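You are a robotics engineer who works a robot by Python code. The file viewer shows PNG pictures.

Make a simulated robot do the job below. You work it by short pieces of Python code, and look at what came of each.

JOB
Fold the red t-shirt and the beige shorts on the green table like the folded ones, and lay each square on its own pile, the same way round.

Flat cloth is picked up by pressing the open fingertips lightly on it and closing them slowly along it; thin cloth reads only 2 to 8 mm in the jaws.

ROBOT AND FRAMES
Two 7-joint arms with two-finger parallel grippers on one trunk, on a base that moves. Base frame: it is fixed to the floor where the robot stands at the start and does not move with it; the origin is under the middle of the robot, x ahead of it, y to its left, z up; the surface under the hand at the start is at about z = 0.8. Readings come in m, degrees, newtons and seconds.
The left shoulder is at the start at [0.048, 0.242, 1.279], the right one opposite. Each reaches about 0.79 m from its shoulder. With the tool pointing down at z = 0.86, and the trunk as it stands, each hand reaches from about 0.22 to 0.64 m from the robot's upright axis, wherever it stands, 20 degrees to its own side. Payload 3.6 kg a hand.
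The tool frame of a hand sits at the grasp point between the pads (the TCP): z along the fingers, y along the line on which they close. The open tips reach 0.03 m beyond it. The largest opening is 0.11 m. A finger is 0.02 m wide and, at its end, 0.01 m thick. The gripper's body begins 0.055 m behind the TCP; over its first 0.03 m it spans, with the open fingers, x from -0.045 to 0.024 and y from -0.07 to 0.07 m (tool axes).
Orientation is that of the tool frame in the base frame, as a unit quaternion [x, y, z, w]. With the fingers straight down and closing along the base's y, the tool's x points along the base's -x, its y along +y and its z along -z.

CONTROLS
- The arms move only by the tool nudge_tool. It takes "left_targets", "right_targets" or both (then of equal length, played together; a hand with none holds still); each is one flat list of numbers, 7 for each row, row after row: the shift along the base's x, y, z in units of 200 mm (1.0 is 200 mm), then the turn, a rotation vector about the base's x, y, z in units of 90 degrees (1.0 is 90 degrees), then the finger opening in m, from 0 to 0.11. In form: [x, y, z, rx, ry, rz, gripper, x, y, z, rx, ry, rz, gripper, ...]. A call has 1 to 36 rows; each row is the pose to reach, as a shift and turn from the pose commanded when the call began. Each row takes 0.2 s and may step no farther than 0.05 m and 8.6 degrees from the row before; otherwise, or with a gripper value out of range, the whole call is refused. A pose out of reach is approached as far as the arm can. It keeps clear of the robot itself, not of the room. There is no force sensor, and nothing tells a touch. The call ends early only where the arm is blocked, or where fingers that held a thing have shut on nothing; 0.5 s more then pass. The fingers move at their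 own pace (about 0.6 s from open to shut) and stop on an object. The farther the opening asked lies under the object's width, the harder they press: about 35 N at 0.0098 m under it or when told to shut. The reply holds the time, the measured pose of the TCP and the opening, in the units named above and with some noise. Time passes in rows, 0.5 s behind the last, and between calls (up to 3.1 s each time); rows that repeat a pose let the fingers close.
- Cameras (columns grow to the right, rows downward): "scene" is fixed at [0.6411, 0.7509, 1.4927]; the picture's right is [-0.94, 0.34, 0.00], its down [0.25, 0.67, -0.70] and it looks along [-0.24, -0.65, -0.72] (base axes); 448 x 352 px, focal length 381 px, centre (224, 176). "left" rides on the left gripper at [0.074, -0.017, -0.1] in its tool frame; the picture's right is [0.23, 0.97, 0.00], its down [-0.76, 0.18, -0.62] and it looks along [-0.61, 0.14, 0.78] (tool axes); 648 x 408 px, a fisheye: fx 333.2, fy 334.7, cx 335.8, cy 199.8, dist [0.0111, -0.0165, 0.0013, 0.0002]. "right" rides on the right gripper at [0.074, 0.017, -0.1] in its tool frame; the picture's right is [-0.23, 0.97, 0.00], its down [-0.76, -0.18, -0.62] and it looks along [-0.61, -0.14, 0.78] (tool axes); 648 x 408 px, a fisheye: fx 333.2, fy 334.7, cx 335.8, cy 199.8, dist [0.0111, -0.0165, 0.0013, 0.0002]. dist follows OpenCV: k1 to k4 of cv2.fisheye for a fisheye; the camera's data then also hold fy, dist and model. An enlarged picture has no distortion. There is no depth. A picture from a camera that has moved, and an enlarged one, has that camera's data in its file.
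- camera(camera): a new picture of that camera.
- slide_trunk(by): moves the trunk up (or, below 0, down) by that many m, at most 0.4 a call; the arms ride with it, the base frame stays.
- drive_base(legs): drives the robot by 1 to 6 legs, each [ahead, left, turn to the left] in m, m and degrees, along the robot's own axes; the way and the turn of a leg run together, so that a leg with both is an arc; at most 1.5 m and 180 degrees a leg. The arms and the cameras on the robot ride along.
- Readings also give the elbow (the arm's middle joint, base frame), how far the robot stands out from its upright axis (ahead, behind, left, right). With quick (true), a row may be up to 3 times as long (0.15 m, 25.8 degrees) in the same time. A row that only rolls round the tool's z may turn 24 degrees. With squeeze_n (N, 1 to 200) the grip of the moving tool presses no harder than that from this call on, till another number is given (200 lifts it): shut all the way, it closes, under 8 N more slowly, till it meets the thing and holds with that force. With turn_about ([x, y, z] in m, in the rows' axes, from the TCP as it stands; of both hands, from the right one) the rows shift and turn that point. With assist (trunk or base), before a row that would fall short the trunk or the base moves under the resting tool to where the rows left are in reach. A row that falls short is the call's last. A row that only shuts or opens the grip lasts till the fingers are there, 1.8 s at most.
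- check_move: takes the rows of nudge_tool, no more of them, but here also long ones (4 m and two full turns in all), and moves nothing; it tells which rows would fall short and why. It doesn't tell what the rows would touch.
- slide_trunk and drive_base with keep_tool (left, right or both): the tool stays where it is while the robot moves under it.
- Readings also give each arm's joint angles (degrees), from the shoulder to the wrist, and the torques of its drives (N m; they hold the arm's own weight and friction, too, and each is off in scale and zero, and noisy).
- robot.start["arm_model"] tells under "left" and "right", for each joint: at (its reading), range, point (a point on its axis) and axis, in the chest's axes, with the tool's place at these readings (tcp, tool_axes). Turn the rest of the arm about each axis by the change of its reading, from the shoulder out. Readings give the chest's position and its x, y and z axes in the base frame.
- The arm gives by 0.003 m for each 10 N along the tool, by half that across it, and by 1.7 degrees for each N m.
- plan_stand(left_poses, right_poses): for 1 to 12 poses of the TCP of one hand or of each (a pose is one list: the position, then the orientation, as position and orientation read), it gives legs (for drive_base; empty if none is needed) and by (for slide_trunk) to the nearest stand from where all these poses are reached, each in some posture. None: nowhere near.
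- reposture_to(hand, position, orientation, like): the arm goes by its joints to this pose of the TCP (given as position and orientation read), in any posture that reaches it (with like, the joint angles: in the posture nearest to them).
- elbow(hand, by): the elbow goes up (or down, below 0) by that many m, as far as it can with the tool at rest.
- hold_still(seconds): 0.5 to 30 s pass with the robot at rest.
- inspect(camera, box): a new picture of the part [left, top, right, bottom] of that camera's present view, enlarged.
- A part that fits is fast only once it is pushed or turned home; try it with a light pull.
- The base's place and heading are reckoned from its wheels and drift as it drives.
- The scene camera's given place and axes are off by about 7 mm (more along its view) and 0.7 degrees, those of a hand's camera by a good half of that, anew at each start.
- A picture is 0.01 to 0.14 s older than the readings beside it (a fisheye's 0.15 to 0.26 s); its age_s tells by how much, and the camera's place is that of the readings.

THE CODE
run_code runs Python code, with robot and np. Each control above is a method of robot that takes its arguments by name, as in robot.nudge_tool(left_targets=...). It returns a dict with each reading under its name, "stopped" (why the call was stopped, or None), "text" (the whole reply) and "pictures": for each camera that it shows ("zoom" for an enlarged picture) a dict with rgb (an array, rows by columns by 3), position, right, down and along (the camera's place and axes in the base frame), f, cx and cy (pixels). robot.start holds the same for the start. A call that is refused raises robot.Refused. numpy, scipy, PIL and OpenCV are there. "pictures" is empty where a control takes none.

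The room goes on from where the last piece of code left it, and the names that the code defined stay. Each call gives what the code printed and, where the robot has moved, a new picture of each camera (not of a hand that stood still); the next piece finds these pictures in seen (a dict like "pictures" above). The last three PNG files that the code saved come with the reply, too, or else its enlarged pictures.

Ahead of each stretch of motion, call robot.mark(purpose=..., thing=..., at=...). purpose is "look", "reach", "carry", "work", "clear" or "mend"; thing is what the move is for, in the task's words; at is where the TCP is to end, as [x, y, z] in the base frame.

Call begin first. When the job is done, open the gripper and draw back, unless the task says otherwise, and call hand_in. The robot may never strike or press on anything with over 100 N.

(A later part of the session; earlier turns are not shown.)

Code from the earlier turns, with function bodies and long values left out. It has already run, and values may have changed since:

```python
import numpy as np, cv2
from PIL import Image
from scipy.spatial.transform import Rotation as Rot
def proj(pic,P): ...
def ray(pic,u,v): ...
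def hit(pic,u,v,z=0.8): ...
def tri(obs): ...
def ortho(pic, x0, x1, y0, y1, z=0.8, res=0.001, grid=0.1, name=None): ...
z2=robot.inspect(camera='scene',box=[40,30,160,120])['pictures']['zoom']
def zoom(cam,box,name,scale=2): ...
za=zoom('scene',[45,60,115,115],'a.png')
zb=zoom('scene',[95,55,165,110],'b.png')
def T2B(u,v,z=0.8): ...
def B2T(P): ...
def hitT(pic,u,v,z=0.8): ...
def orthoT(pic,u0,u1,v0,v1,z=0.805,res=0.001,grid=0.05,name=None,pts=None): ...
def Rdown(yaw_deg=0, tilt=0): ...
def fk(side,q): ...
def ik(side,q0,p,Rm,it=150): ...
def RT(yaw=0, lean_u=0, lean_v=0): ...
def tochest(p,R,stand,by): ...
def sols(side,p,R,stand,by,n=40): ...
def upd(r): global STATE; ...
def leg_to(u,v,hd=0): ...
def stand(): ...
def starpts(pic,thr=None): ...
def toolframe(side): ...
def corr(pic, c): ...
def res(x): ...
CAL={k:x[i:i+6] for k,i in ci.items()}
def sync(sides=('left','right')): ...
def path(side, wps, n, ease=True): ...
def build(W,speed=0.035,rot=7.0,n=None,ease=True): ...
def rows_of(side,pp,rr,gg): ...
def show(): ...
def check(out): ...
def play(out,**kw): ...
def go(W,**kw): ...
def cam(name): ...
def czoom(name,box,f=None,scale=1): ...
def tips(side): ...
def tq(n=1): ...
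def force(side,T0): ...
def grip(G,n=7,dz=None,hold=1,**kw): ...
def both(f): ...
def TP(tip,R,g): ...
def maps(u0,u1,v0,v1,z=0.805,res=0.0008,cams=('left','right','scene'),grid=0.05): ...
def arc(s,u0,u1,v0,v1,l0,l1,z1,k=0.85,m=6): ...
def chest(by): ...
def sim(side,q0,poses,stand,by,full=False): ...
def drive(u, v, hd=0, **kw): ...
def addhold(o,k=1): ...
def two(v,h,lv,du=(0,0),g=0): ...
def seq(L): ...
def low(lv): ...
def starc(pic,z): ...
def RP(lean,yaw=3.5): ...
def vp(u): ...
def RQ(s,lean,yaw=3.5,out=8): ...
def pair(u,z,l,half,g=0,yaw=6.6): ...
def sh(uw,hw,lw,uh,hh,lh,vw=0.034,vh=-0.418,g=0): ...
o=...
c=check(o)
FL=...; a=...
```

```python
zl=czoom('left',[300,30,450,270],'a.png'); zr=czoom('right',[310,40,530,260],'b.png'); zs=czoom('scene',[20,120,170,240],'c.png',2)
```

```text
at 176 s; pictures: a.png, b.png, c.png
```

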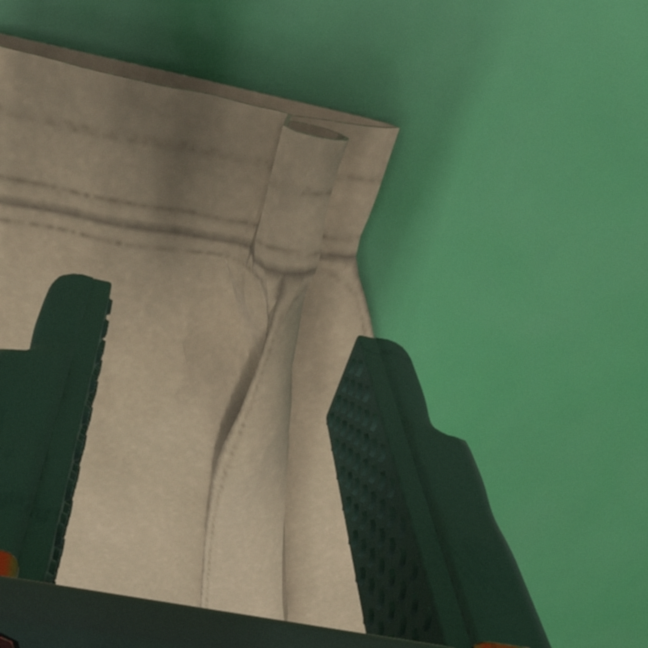

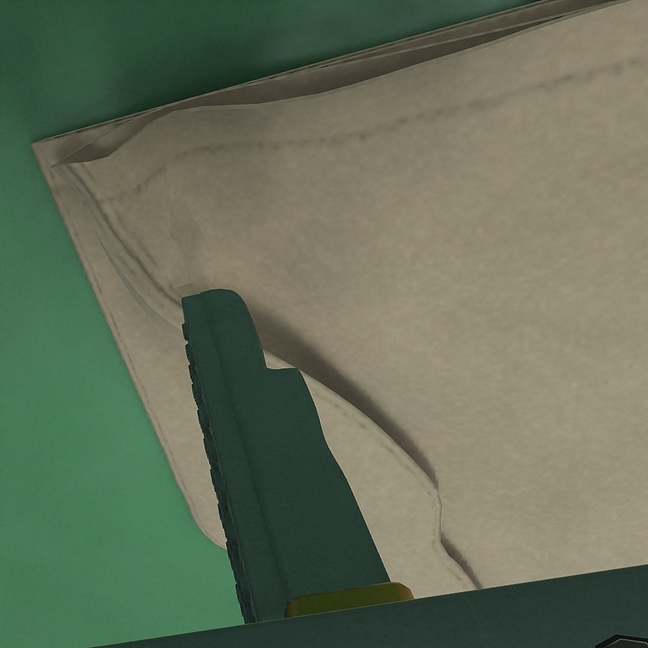

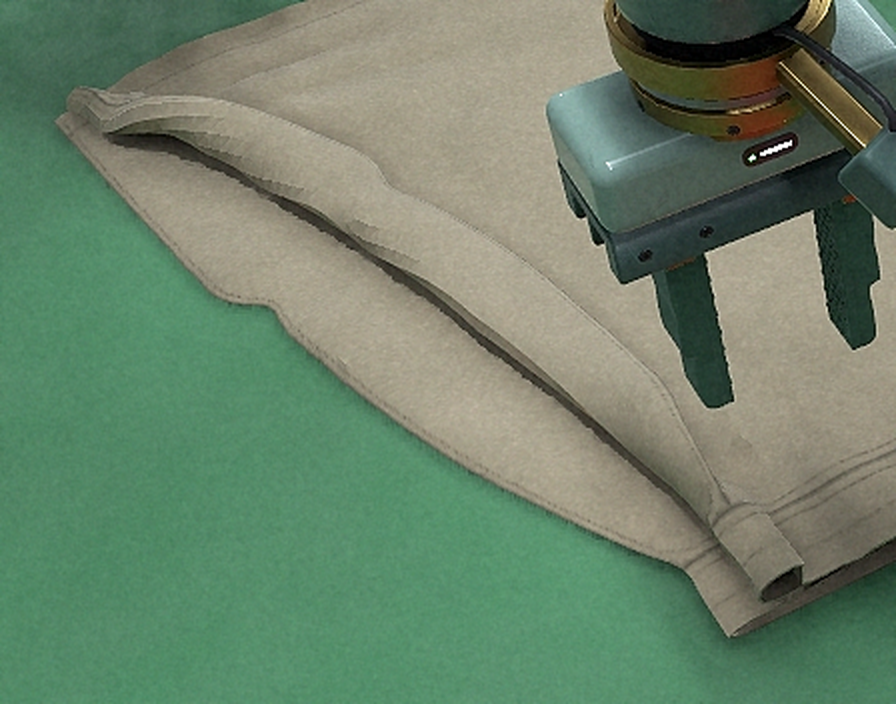

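```python
def stroke(f,h,g=0.0):
    return {'left':TP((0.632+0.118*f,-0.062+0.032*f,0.8095+h),RT(-90,15),g),'right':TP((0.675+0.135*f,-0.268+0.036*f,0.817+h),RT(90,28),g)}
o=build(seq([stroke(-0.02,0.045,0.015),stroke(0.0,0.002),stroke(0.3,0.0),stroke(0.7,0.0),stroke(1.0,0.0),stroke(0.9,0.04),stroke(0.5,0.09,0.03)]),speed=0.02)
c=check(o)
if 'every row' in c['text']:
    robot.mark(purpose='mend',thing='beige shorts',at=list(T2B(0.75,-0.03,0.84)))
    r=play(o)
    FL={'left':cam('left'),'right':cam('right'),'scene':czoom('scene',[0,60,240,250],'b.png',2)}
    a=[orthoT(FL[k],0.40,0.88,-0.5,0.12,z=0.808,res=0.0012) for k in FL]; Image.fromarray(np.hstack(a)).save('c.png')
```

```text
28 rows; every row is in reach
["left joints allow a turn about the tool's z of: [170.0, -180.0]", "right joints allow a turn about the tool's z of: [170.0, -180.0]"]
left [ 0.6827 -0.0468  0.9285] dev mm [-0.5 -0.8  0. ] rot 0.2 w 0.0307 q [92.9, 31.2, -87.9, 91.1, 100.5, -97.2, -0.7] tq [17.11, -0.46, 6.97, -0.34, -0.17, 0.08, -0.06]
right [ 0.7278 -0.2503  0.9333] dev mm [-0.6 -0.3 -0.2] rot 0.4 w 0.0306 q [85.8, 17.2, -79.7, 83.3, 80.4, -99.2, 6.9] tq [25.3, -2.34, 8.94, 1.99, -0.44, 0.13, -0.3]
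t 182.2 chest z 1.1597
at 182 s; pictures: scene, right, left, b.png, c.png
```

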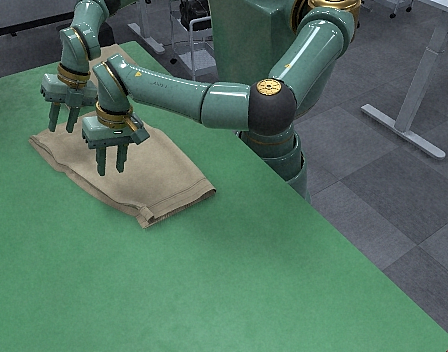

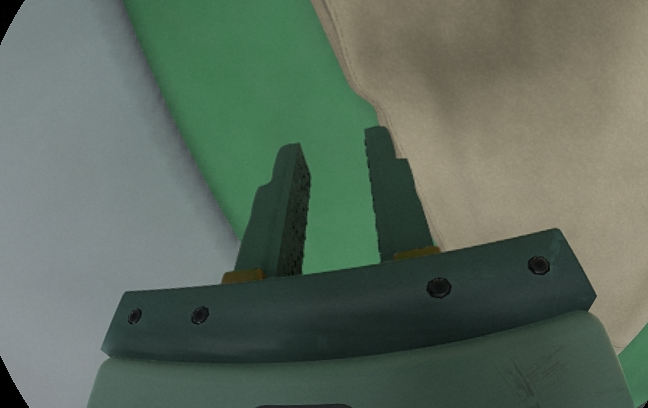

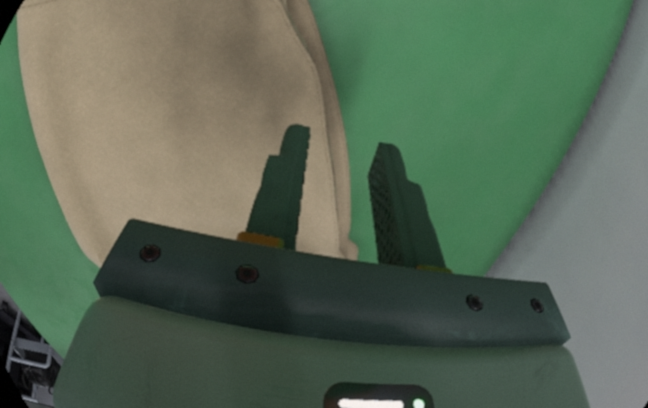

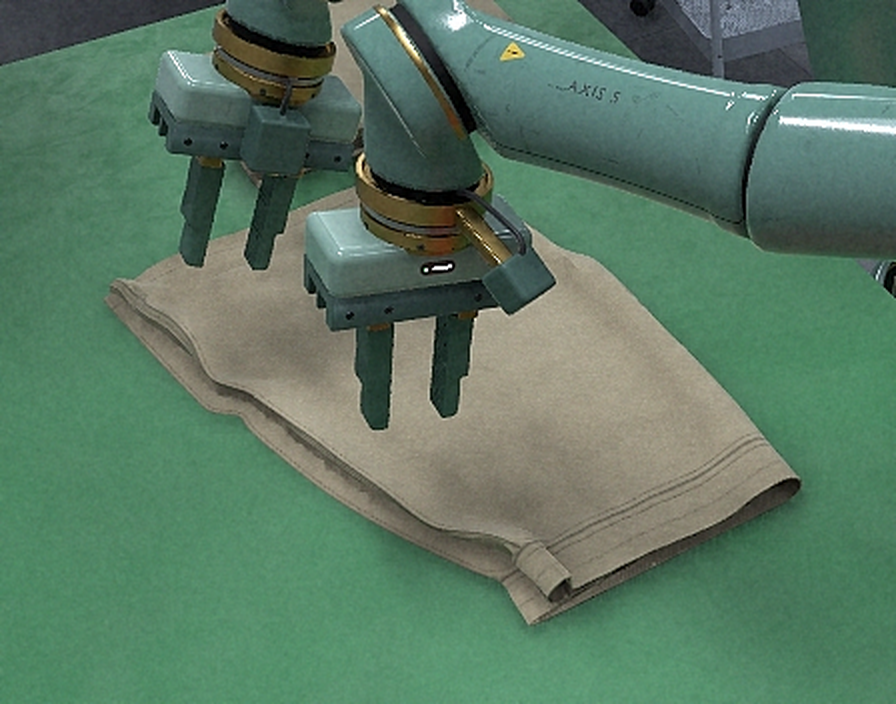

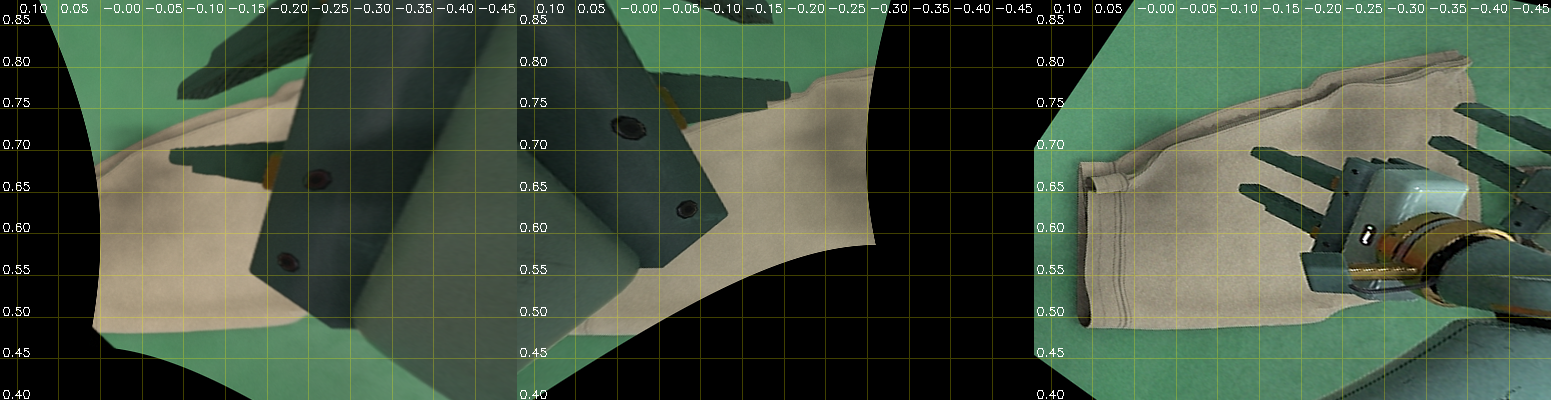

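```python
RL=RT(-90,12)
o=build({'left':[TP((0.625,0.02,0.85),RL,0.0),TP((0.622,0.034,0.811),RL,0.0),TP((0.65,0.035,0.809),RL,0.0),TP((0.675,0.035,0.808),RL,0.0),TP((0.697,0.035,0.808),RL,0.0),TP((0.69,0.03,0.85),RL,0.01),TP((0.62,-0.03,0.91),RT(-75,5),0.05)]},speed=0.022)
c=check(o)
if 'every row' in c['text']:
    robot.mark(purpose='mend',thing='beige shorts',at=list(T2B(0.69,0.035,0.84)))
    r=play(o)
    FL={'left':cam('left'),'right':cam('right'),'scene':czoom('scene',[0,60,240,250],'b.png',2)}
    a=[orthoT(FL[k],0.40,0.88,-0.5,0.12,z=0.808,res=0.0012) for k in FL]; Image.fromarray(np.hstack(a)).save('c.png')
```

```text
20 rows; every row is in reach
["left joints allow a turn about the tool's z of: [220.0, -180.0]"]
left [ 0.6161 -0.0306  0.9399] dev mm [-1.3 -0.6  0. ] rot 0.3 w 0.051 q [98.2, 37.4, -92.4, 101.9, 114.8, -102.1, 20.3] tq [15.05, 0.37, 6.71, -0.77, -0.07, 0.11, -0.02]
right [ 0.7277 -0.2501  0.9333] dev mm [-0.7 -0.1 -0.2] rot 0.3 w 0.0306 q [85.9, 17.2, -79.6, 83.4, 80.5, -99.3, 6.9] tq [25.9, -1.96, 8.74, 2.05, -0.51, 0.1, -0.25]
t 186.8 chest z 1.1593
at 187 s; pictures: scene, left, b.png, c.png
```

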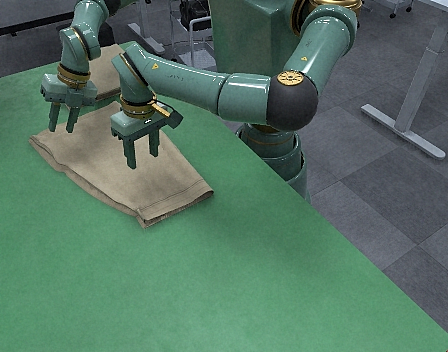

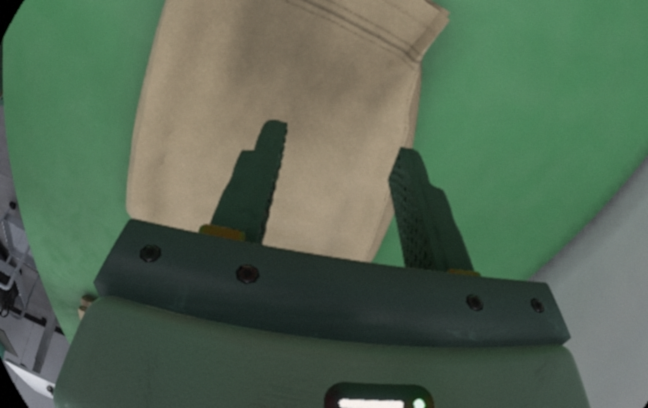

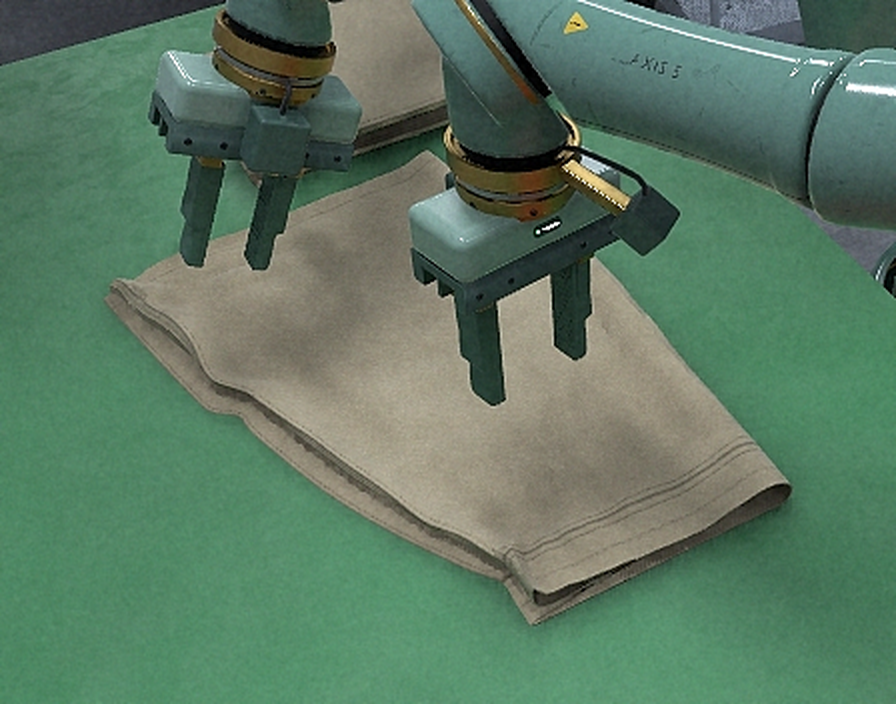

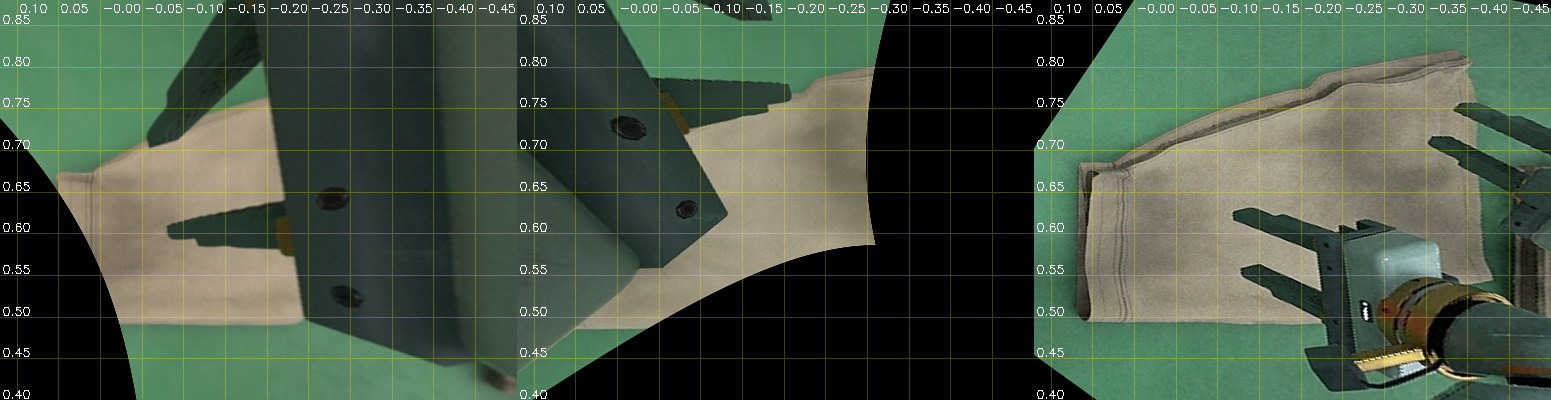

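```python
W={'left':[TP((0.545,-0.13,0.905),RT(-35,8),0.055),TP((0.522,-0.218,0.89),RT(0,10),0.055)],'right':[TP((0.755,-0.24,0.90),RT(135,24),0.055),TP((0.76,-0.215,0.89),RT(180,20),0.055)]}
o=build(W,speed=0.03); c=check(o)
if 'every row' in c['text']:
    robot.mark(purpose='reach',thing='beige shorts',at=list(T2B(0.522,-0.22,0.83)))
    r=play(o); T0=tq()
```

```text
15 rows; every row is in reach
["left joints allow a turn about the tool's z of: [320.0, -50.0]", "right joints allow a turn about the tool's z of: [260.0, -70.0]"]
left [ 0.5161 -0.2178  0.9193] dev mm [-0.6  0.2 -0.2] rot 0.1 w 0.0541 q [107.6, 7.4, -106.3, 108.3, 108.4, -89.2, 127.2] tq [13.82, 1.01, 6.4, -0.72, -0.16, 0.06, 0.02]
right [ 0.7488 -0.2153  0.9187] dev mm [-0.9 -0.3  0.5] rot 0.2 w 0.0557 q [87.7, 5.9, -79.7, 62.2, 87.9, -97.3, -93.2] tq [26.85, -2.01, 7.37, 2.35, -0.36, 0.25, -0.17]
t 190.4 chest z 1.1594
at 190 s; pictures: scene, right, left
```

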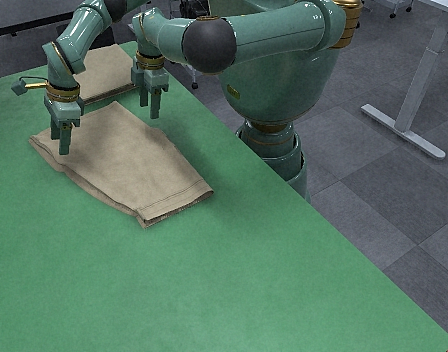

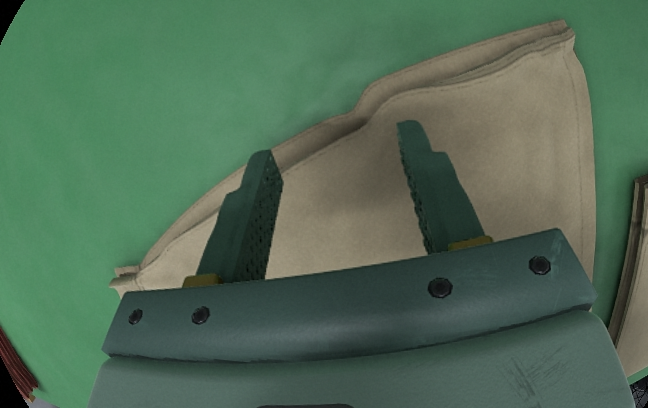

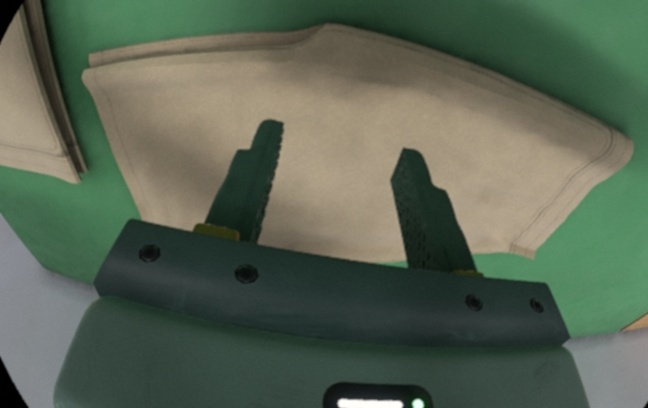

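```python
pL,pR=cam('left'),cam('right')
zl=czoom('left',[0,0,110,200],'a.png'); zr=czoom('right',[590,150,648,380],'b.png')
a=[orthoT(p,0.44,0.86,-0.47,0.10,z=0.808,res=0.0008,grid=0.02,pts=tips(s)) for p,s in((pL,'left'),(pR,'right'))]; Image.fromarray(np.hstack(a)).save('c.png')
```

```text
at 190 s; pictures: a.png, b.png, c.png
```

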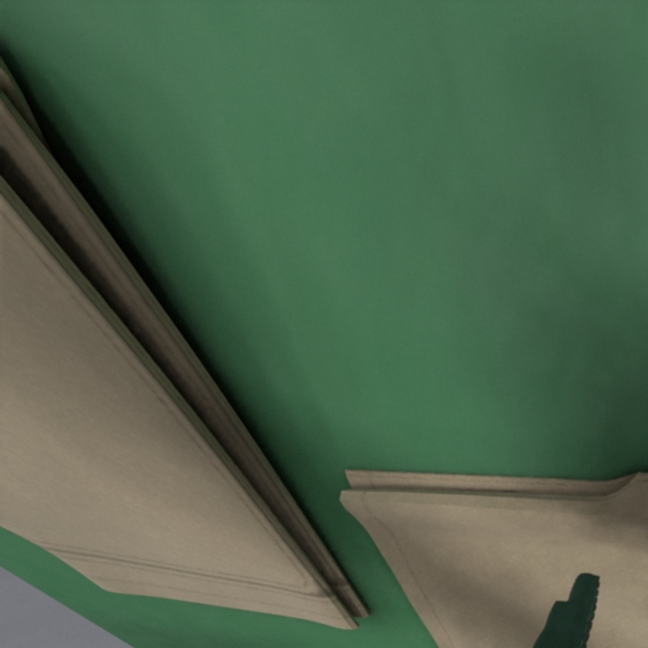

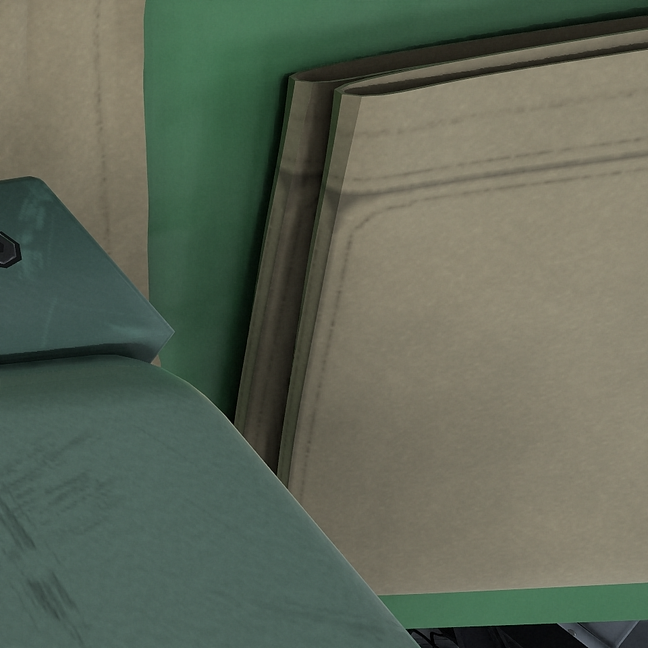

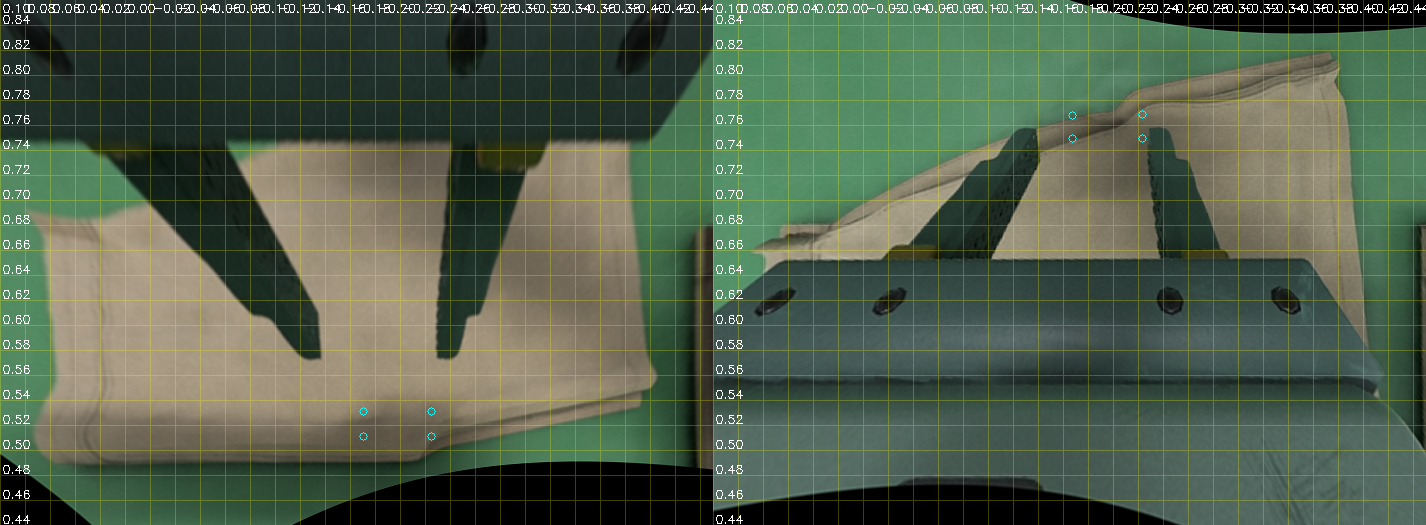

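```python
zaC=corr(za,CAL['scene']); zbC=corr(zb,CAL['scene']); z2C=corr(z2,CAL['scene'])
for o_ in ([(zl,354,627),(zr,350,95)],[(zl,354,627),(zr,350,95),(zaC,150,282)],[(zl,369,614),(zr,290,78)],[(zl,325,592),(zr,347,199)]):
    P,e=tri(o_); print(B2T(P).round(4),np.round(e,4))
for z in (0.825,0.83,0.835,0.84):
    print(z,'R: waist',hitT(zr,350,95,z),hitT(zr,640,52,z),'fold',hitT(zr,400,595,z),hitT(zr,640,583,z))
    print('   S: waist',hitT(z2C,104,282,z),hitT(z2C,40,179,z),'fold',hitT(z2C,402,179,z),hitT(z2C,286,59,z),'hem',hitT(z2C,90,105,z-0.008))
print('table edge R',hitT(zr,500,626,0.8))
```

```text
[ 0.678  -0.4633  0.8247] [0.0032 0.0032]
[ 0.6769 -0.4629  0.8256] [0.0037 0.003  0.0017]
[ 0.6792 -0.4625  0.8057] [0.0032 0.0032]
[ 0.6365 -0.4667  0.826 ] [0.0046 0.0046]
0.825 R: waist [ 0.6768 -0.4677  0.825 ] [ 0.6762 -0.5521  0.825 ] fold [ 0.3971 -0.541   0.825 ] [ 0.3982 -0.6374  0.825 ]
   S: waist [ 0.6755 -0.4699  0.825 ] [ 0.6727 -0.6547  0.825 ] fold [ 0.4082 -0.474   0.825 ] [ 0.4058 -0.7388  0.825 ] hem [ 0.5925 -0.7748  0.817 ]
0.83 R: waist [ 0.6794 -0.4621  0.83  ] [ 0.6788 -0.5445  0.83  ] fold [ 0.4063 -0.5336  0.83  ] [ 0.4074 -0.6277  0.83  ]
   S: waist [ 0.6765 -0.4621  0.83  ] [ 0.6738 -0.6455  0.83  ] fold [ 0.4112 -0.4662  0.83  ] [ 0.4088 -0.729   0.83  ] hem [ 0.5941 -0.7648  0.822 ]
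0.835 R: waist [ 0.682  -0.4565  0.835 ] [ 0.6814 -0.5368  0.835 ] fold [ 0.4156 -0.5263  0.835 ] [ 0.4166 -0.6181  0.835 ]
   S: waist [ 0.6775 -0.4543  0.835 ] [ 0.6748 -0.6363  0.835 ] fold [ 0.4142 -0.4583  0.835 ] [ 0.4119 -0.7191  0.835 ] hem [ 0.5957 -0.7549  0.827 ]
0.84 R: waist [ 0.6846 -0.4509  0.84  ] [ 0.6841 -0.5292  0.84  ] fold [ 0.4248 -0.5189  0.84  ] [ 0.4259 -0.6085  0.84  ]
   S: waist [ 0.6785 -0.4465  0.84  ] [ 0.6758 -0.6272  0.84  ] fold [ 0.4172 -0.4505  0.84  ] [ 0.4149 -0.7093  0.84  ] hem [ 0.5973 -0.7449  0.832 ]
table edge R [ 0.3201 -0.6319  0.8   ]
at 190 s; pictures: none, as the robot has not moved
```

```python
RL,RR=RT(0,6),RT(180,13)
o=build({'left':[TP((0.522,-0.227,0.83),RL,0.062),TP((0.522,-0.227,0.802),RL,0.062)],'right':[TP((0.746,-0.219,0.835),RR,0.062),TP((0.743,-0.219,0.8075),RR,0.062)]},speed=0.02)
c=check(o)
if 'every row' in c['text']:
    r=play(o); print([force(s,T0) for s in('left','right')])
    zl=czoom('left',[200,30,480,230],'a.png'); zr=czoom('right',[190,40,470,240],'b.png')
```

```text
6 rows; every row is in reach
["left joints allow a turn about the tool's z of: [290.0, -50.0]", "right joints allow a turn about the tool's z of: [270.0, -70.0]"]
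left [ 0.5178 -0.227   0.8328] dev mm [-1.1  0.   1. ] rot 0.1 w 0.0621 q [95.8, 4.4, -110.6, 98.7, 100.3, -83.9, 121.4] tq [13.45, -0.53, 5.87, -0.36, -0.08, 0.07, -0.05]
right [ 0.7356 -0.2187  0.8377] dev mm [-0.7  0.3  1. ] rot 0.3 w 0.0618 q [81.1, 3.0, -81.3, 52.9, 87.2, -91.0, -100.7] tq [26.15, -2.45, 6.0, 3.13, -0.17, 0.26, -0.25]
t 192.1 chest z 1.1602
[1.2, 1.6]
at 192 s; pictures: scene, right, left, a.png, b.png
```

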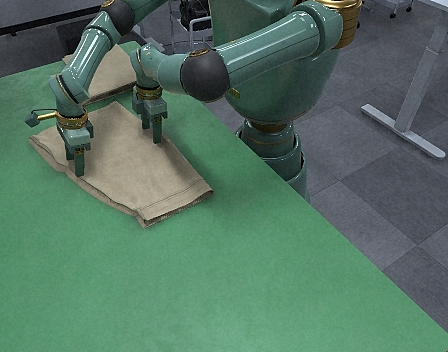

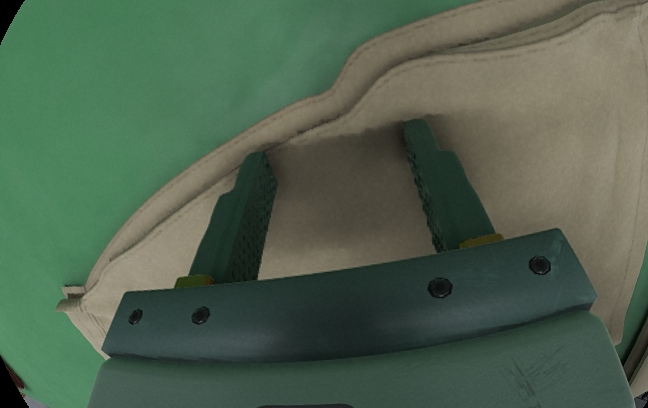

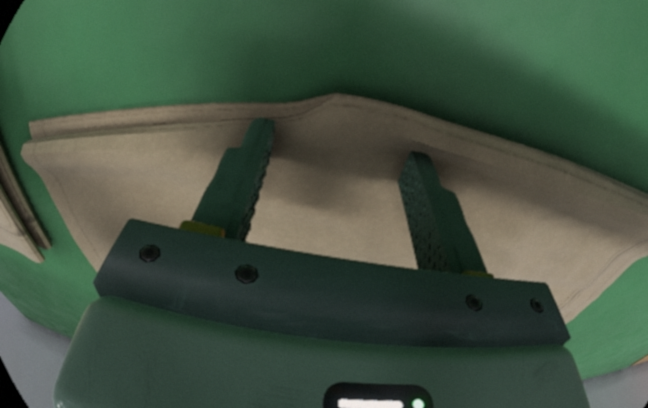

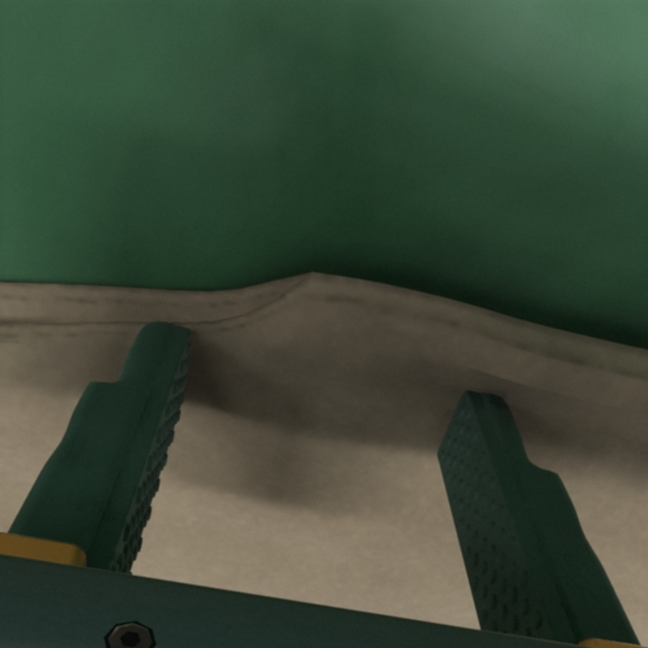

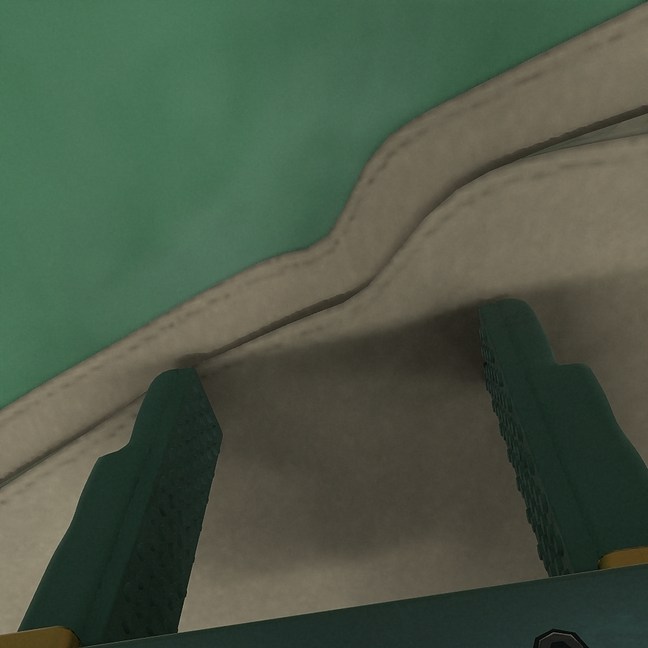

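```python
robot.mark(purpose='work',thing='beige shorts',at=list(T2B(0.522,-0.227,0.83)))
o=build({'left':[TP((0.522,-0.227,0.8002),RL,0.06),TP((0.522,-0.227,0.7997),RL,0.0)],'right':[TP((0.743,-0.219,0.8057),RR,0.06),TP((0.743,-0.219,0.8052),RR,0.0)]},n=2,ease=False)
# one row to press, then the closing in five steps
gg=np.array([0.06,0.046,0.034,0.022,0.012,0.0])
o={s:(np.array([a[0][0]]+[a[0][-1]]*5),Rot.concatenate([a[1][0]]*6),gg) for s,a in o.items()}
r=play(o); print([force(s,T0) for s in('left','right')])
zl=czoom('left',[220,30,460,230],'a.png'); zr=czoom('right',[210,40,450,240],'b.png')
```

```text
["left joints allow a turn about the tool's z of: [290.0, -50.0]", "right joints allow a turn about the tool's z of: [270.0, -70.0]"]
left [ 0.5181 -0.2273  0.8322] dev mm [-0.7 -0.3  2.7] rot 0.2 w 0.0067 q [95.7, 4.2, -110.6, 98.3, 100.4, -84.0, 121.2] tq [12.46, -0.5, 4.44, -0.21, -0.03, 0.12, 0.0]
right [ 0.7346 -0.2184  0.838 ] dev mm [-1.7  0.6  3.6] rot 0.4 w 0.0082 q [81.1, 2.8, -81.3, 52.8, 87.0, -91.2, -100.6] tq [20.75, -2.18, 4.35, 1.15, 0.1, 0.03, -0.24]
t 199.4 chest z 1.1601
[5.0, 11.3]
at 200 s; pictures: scene, right, left, a.png, b.png
```

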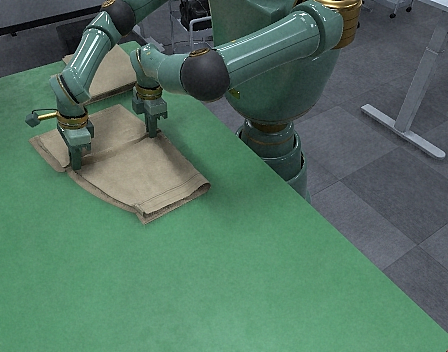

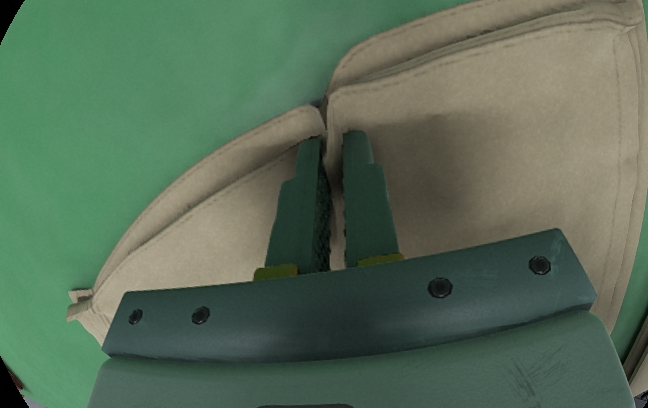

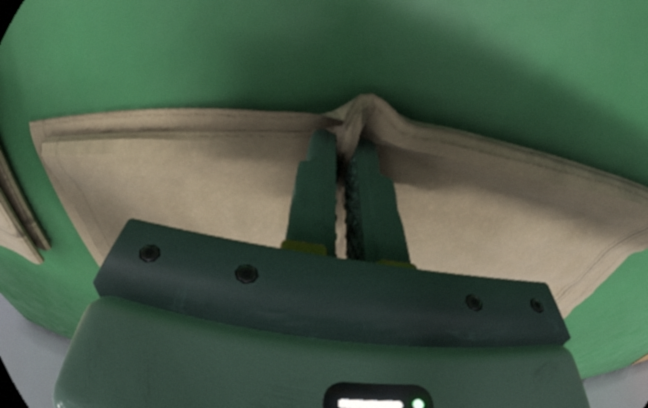

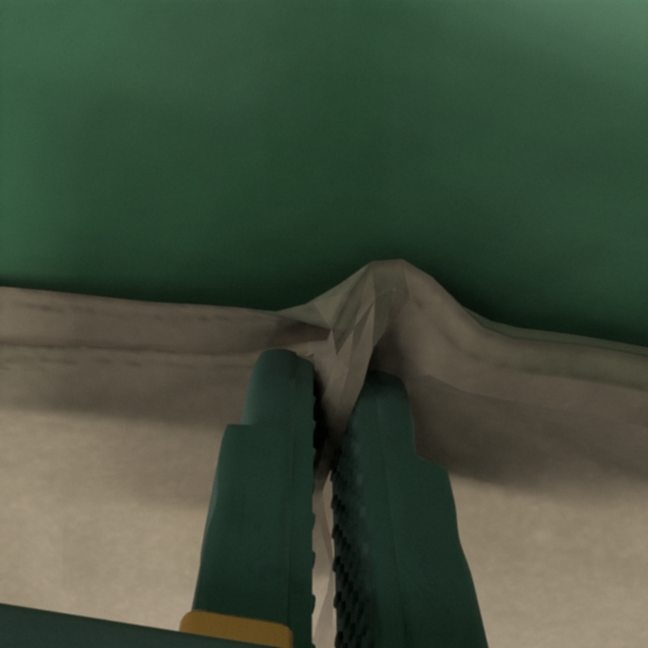

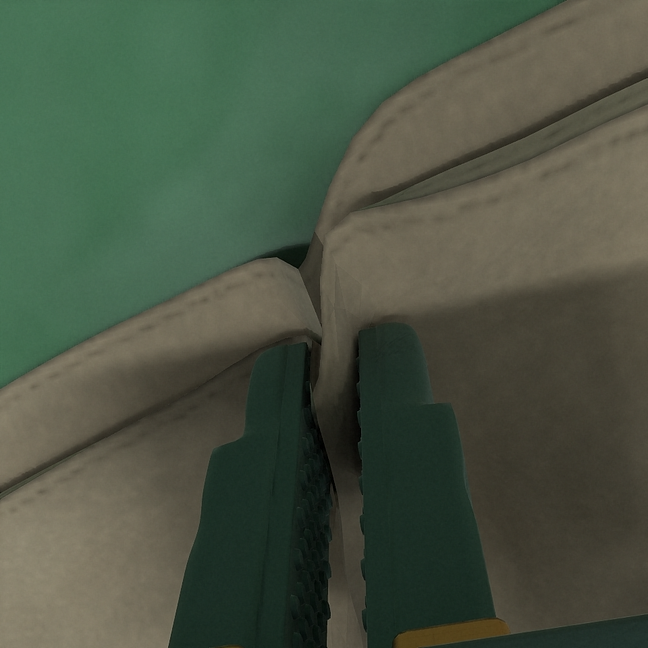

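```python
zs=czoom('scene',[45,135,115,195],'a.png',2)
pL,pR=cam('left'),cam('right'); pS=czoom('scene',[0,60,240,250],'b.png',2)
a=[orthoT(p,0.44,0.86,-0.47,0.10,z=0.808,res=0.0011) for p in(pL,pR,pS)]; Image.fromarray(np.hstack(a)).save('c.png')
```

```text
at 200 s; pictures: a.png, b.png, c.png
```

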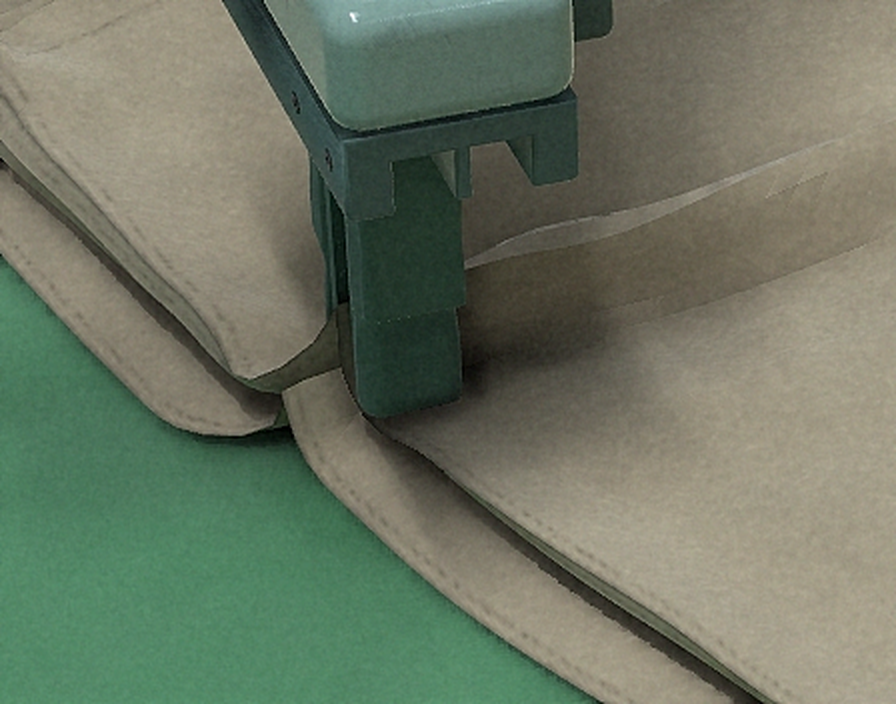

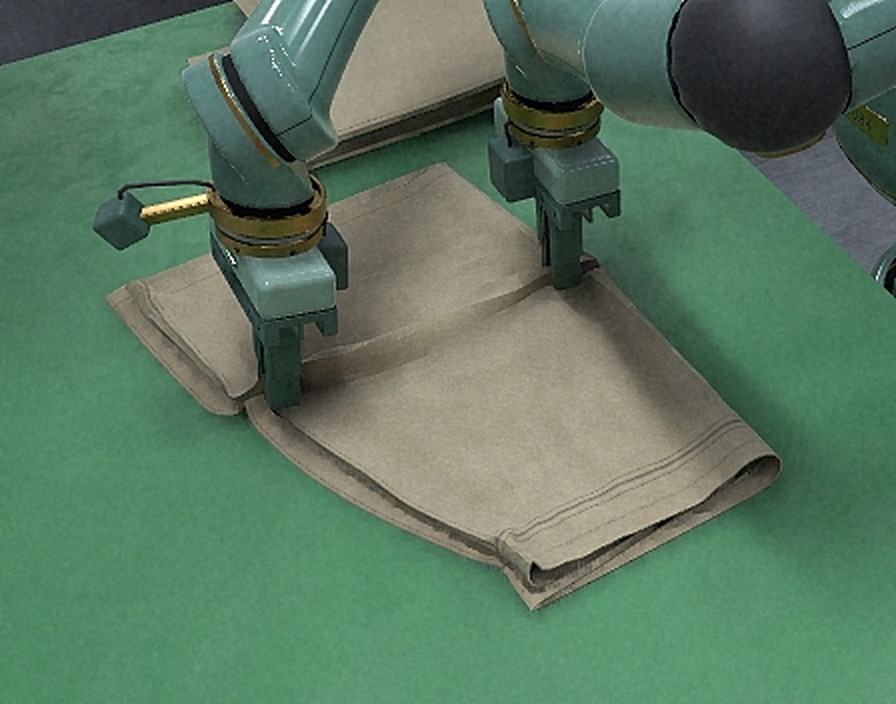

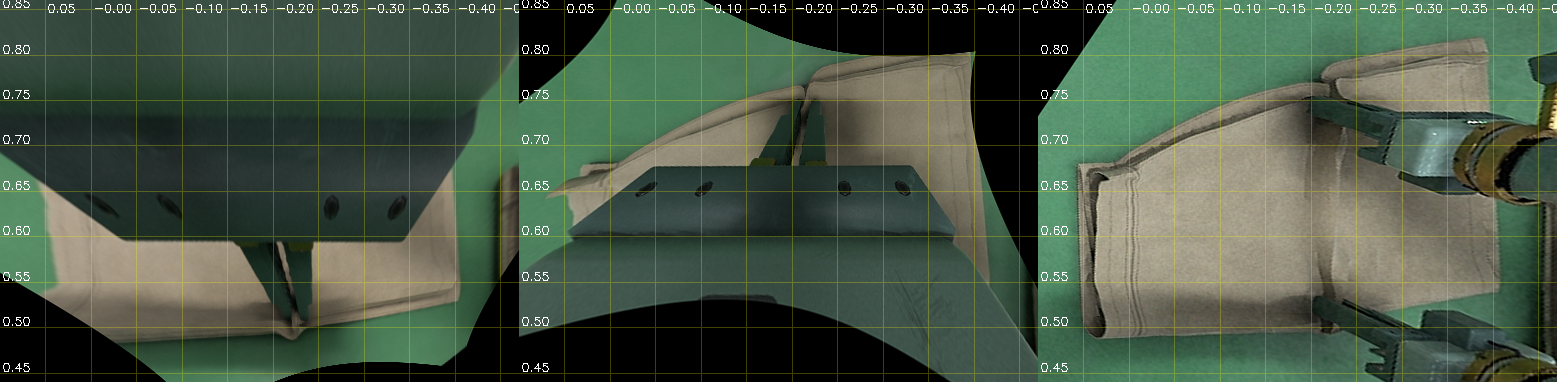

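```python
for nm,ps,z in (('upper waist',[(0,497),(130,427),(250,360)],0.812),('lower waist',[(0,385),(130,315),(250,262)],0.806),('upper leg',[(345,218),(420,200),(500,180),(600,135)],0.814),('lower leg',[(320,225),(380,105),(500,40)],0.806)):
    print(nm,[tuple(map(float,hitT(zr,*p,z)[:2])) for p in ps])
print([t.round(4) for t in tips('right')])
```

```text
upper waist [(0.7328, -0.1439), (0.742, -0.1751), (0.7501, -0.2012)]
lower waist [(0.7536, -0.1501), (0.7614, -0.18), (0.766, -0.2046)]
upper leg [(0.7707, -0.2235), (0.7709, -0.236), (0.7712, -0.249), (0.7744, -0.2649)]
lower leg [(0.7696, -0.2184), (0.7858, -0.2323), (0.7908, -0.2526)]
[array([ 0.7317, -0.2144,  0.8065]), array([ 0.7317, -0.2226,  0.8065]), array([ 0.7512, -0.2142,  0.8111]), array([ 0.7512, -0.2224,  0.8111])]
at 200 s; pictures: none, as the robot has not moved
```

```python
R1=RT(180,14,-3.2)
robot.mark(purpose='mend',thing='beige shorts',at=list(T2B(0.757,-0.23,0.835)))
o=build({'right':[TP((0.743,-0.234,0.807),RR,0.042)]},n=5,ease=False); r=play(o)
o=build({'right':[TP((0.748,-0.232,0.819),R1,0.05),TP((0.766,-0.23,0.818),R1,0.05),TP((0.766,-0.23,0.8105),R1,0.05),TP((0.757,-0.23,0.8095),R1,0.05),TP((0.757,-0.23,0.805),R1,0.05)]},n=7,ease=False,speed=0.01)
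c=check(o)
if 'every row' in c['text']:
    r=play(o); print(force('right',T0))
    zr=czoom('right',[210,40,450,240],'a.png'); zs=czoom('scene',[45,135,115,195],'b.png',2)
```

```text
["right joints allow a turn about the tool's z of: [270.0, -70.0]"]
left [ 0.5183 -0.2274  0.8321] dev mm [-0.5 -0.4  2.6] rot 0.3 w 0.0067 q [95.7, 4.2, -110.6, 98.3, 100.5, -84.1, 121.2] tq [12.88, -0.21, 4.57, -0.2, -0.09, 0.11, 0.01]
right [ 0.735  -0.2337  0.8373] dev mm [-1.3  0.3  1.1] rot 0.2 w 0.0422 q [80.8, 5.5, -81.1, 55.5, 87.3, -91.8, -100.1] tq [25.36, -2.06, 6.5, 2.25, -0.34, 0.06, -0.27]
t 201.5 chest z 1.16
7 rows; every row is in reach
["right joints allow a turn about the tool's z of: [280.0, -60.0]"]
left [ 0.5182 -0.2273  0.8321] dev mm [-0.6 -0.3  2.6] rot 0.3 w 0.0067 q [95.7, 4.2, -110.6, 98.3, 100.5, -84.1, 121.1] tq [12.18, -0.58, 4.52, -0.38, -0.16, 0.15, -0.01]
right [ 0.7485 -0.228   0.8359] dev mm [-1.2  0.3  1.8] rot 0.4 w 0.0502 q [81.5, 0.5, -81.5, 47.1, 84.9, -91.0, -103.3] tq [23.79, -2.63, 5.03, 2.86, 0.22, 0.17, -0.26]
t 203.5 chest z 1.1601
5.7
at 204 s; pictures: scene, right, a.png, b.png
```

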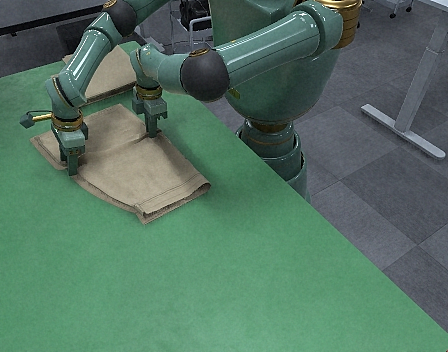

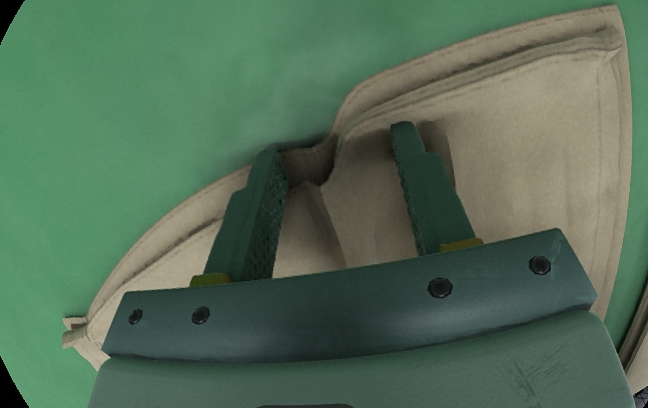

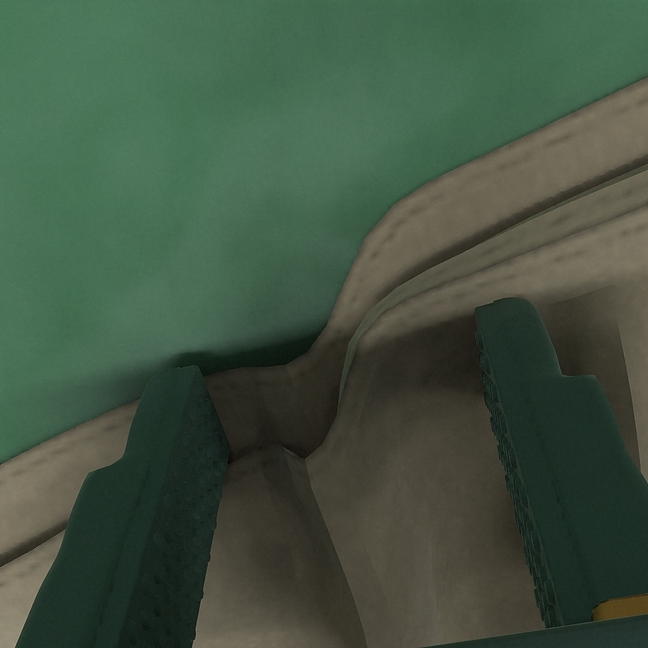

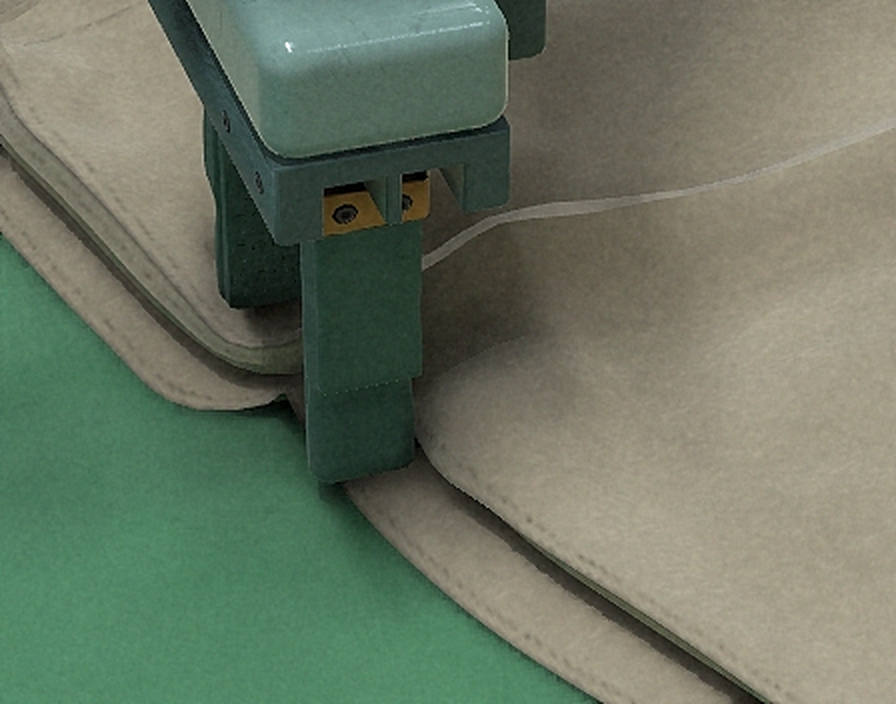

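```python
o=build({'right':[TP((0.757,-0.232,0.8045),RT(180,14,-4.5),0.046),TP((0.757,-0.241,0.8042),RT(180,14,-6),0.026),TP((0.757,-0.249,0.8042),RT(180,14,-7.5),0.0)]},n=9,ease=False)
r=play(addhold(o)); print(force('right',T0))
zr=czoom('right',[210,40,450,240],'a.png'); zs=czoom('scene',[40,130,110,190],'b.png',2)
```

```text
["right joints allow a turn about the tool's z of: [270.0, -70.0]"]
left [ 0.5182 -0.2272  0.8321] dev mm [-0.7 -0.2  2.6] rot 0.2 w 0.0067 q [95.7, 4.2, -110.6, 98.3, 100.4, -84.0, 121.1] tq [12.29, -0.62, 4.44, -0.35, -0.03, 0.07, -0.02]
right [ 0.7485 -0.2433  0.8355] dev mm [-1.3  1.9  2.4] rot 0.5 w 0.0056 q [81.8, 0.9, -82.5, 47.1, 84.9, -94.4, -102.6] tq [24.05, -1.35, 4.69, 0.51, -0.49, -0.34, -0.27]
t 205.8 chest z 1.1601
6.2
at 206 s; pictures: scene, right, a.png, b.png
```

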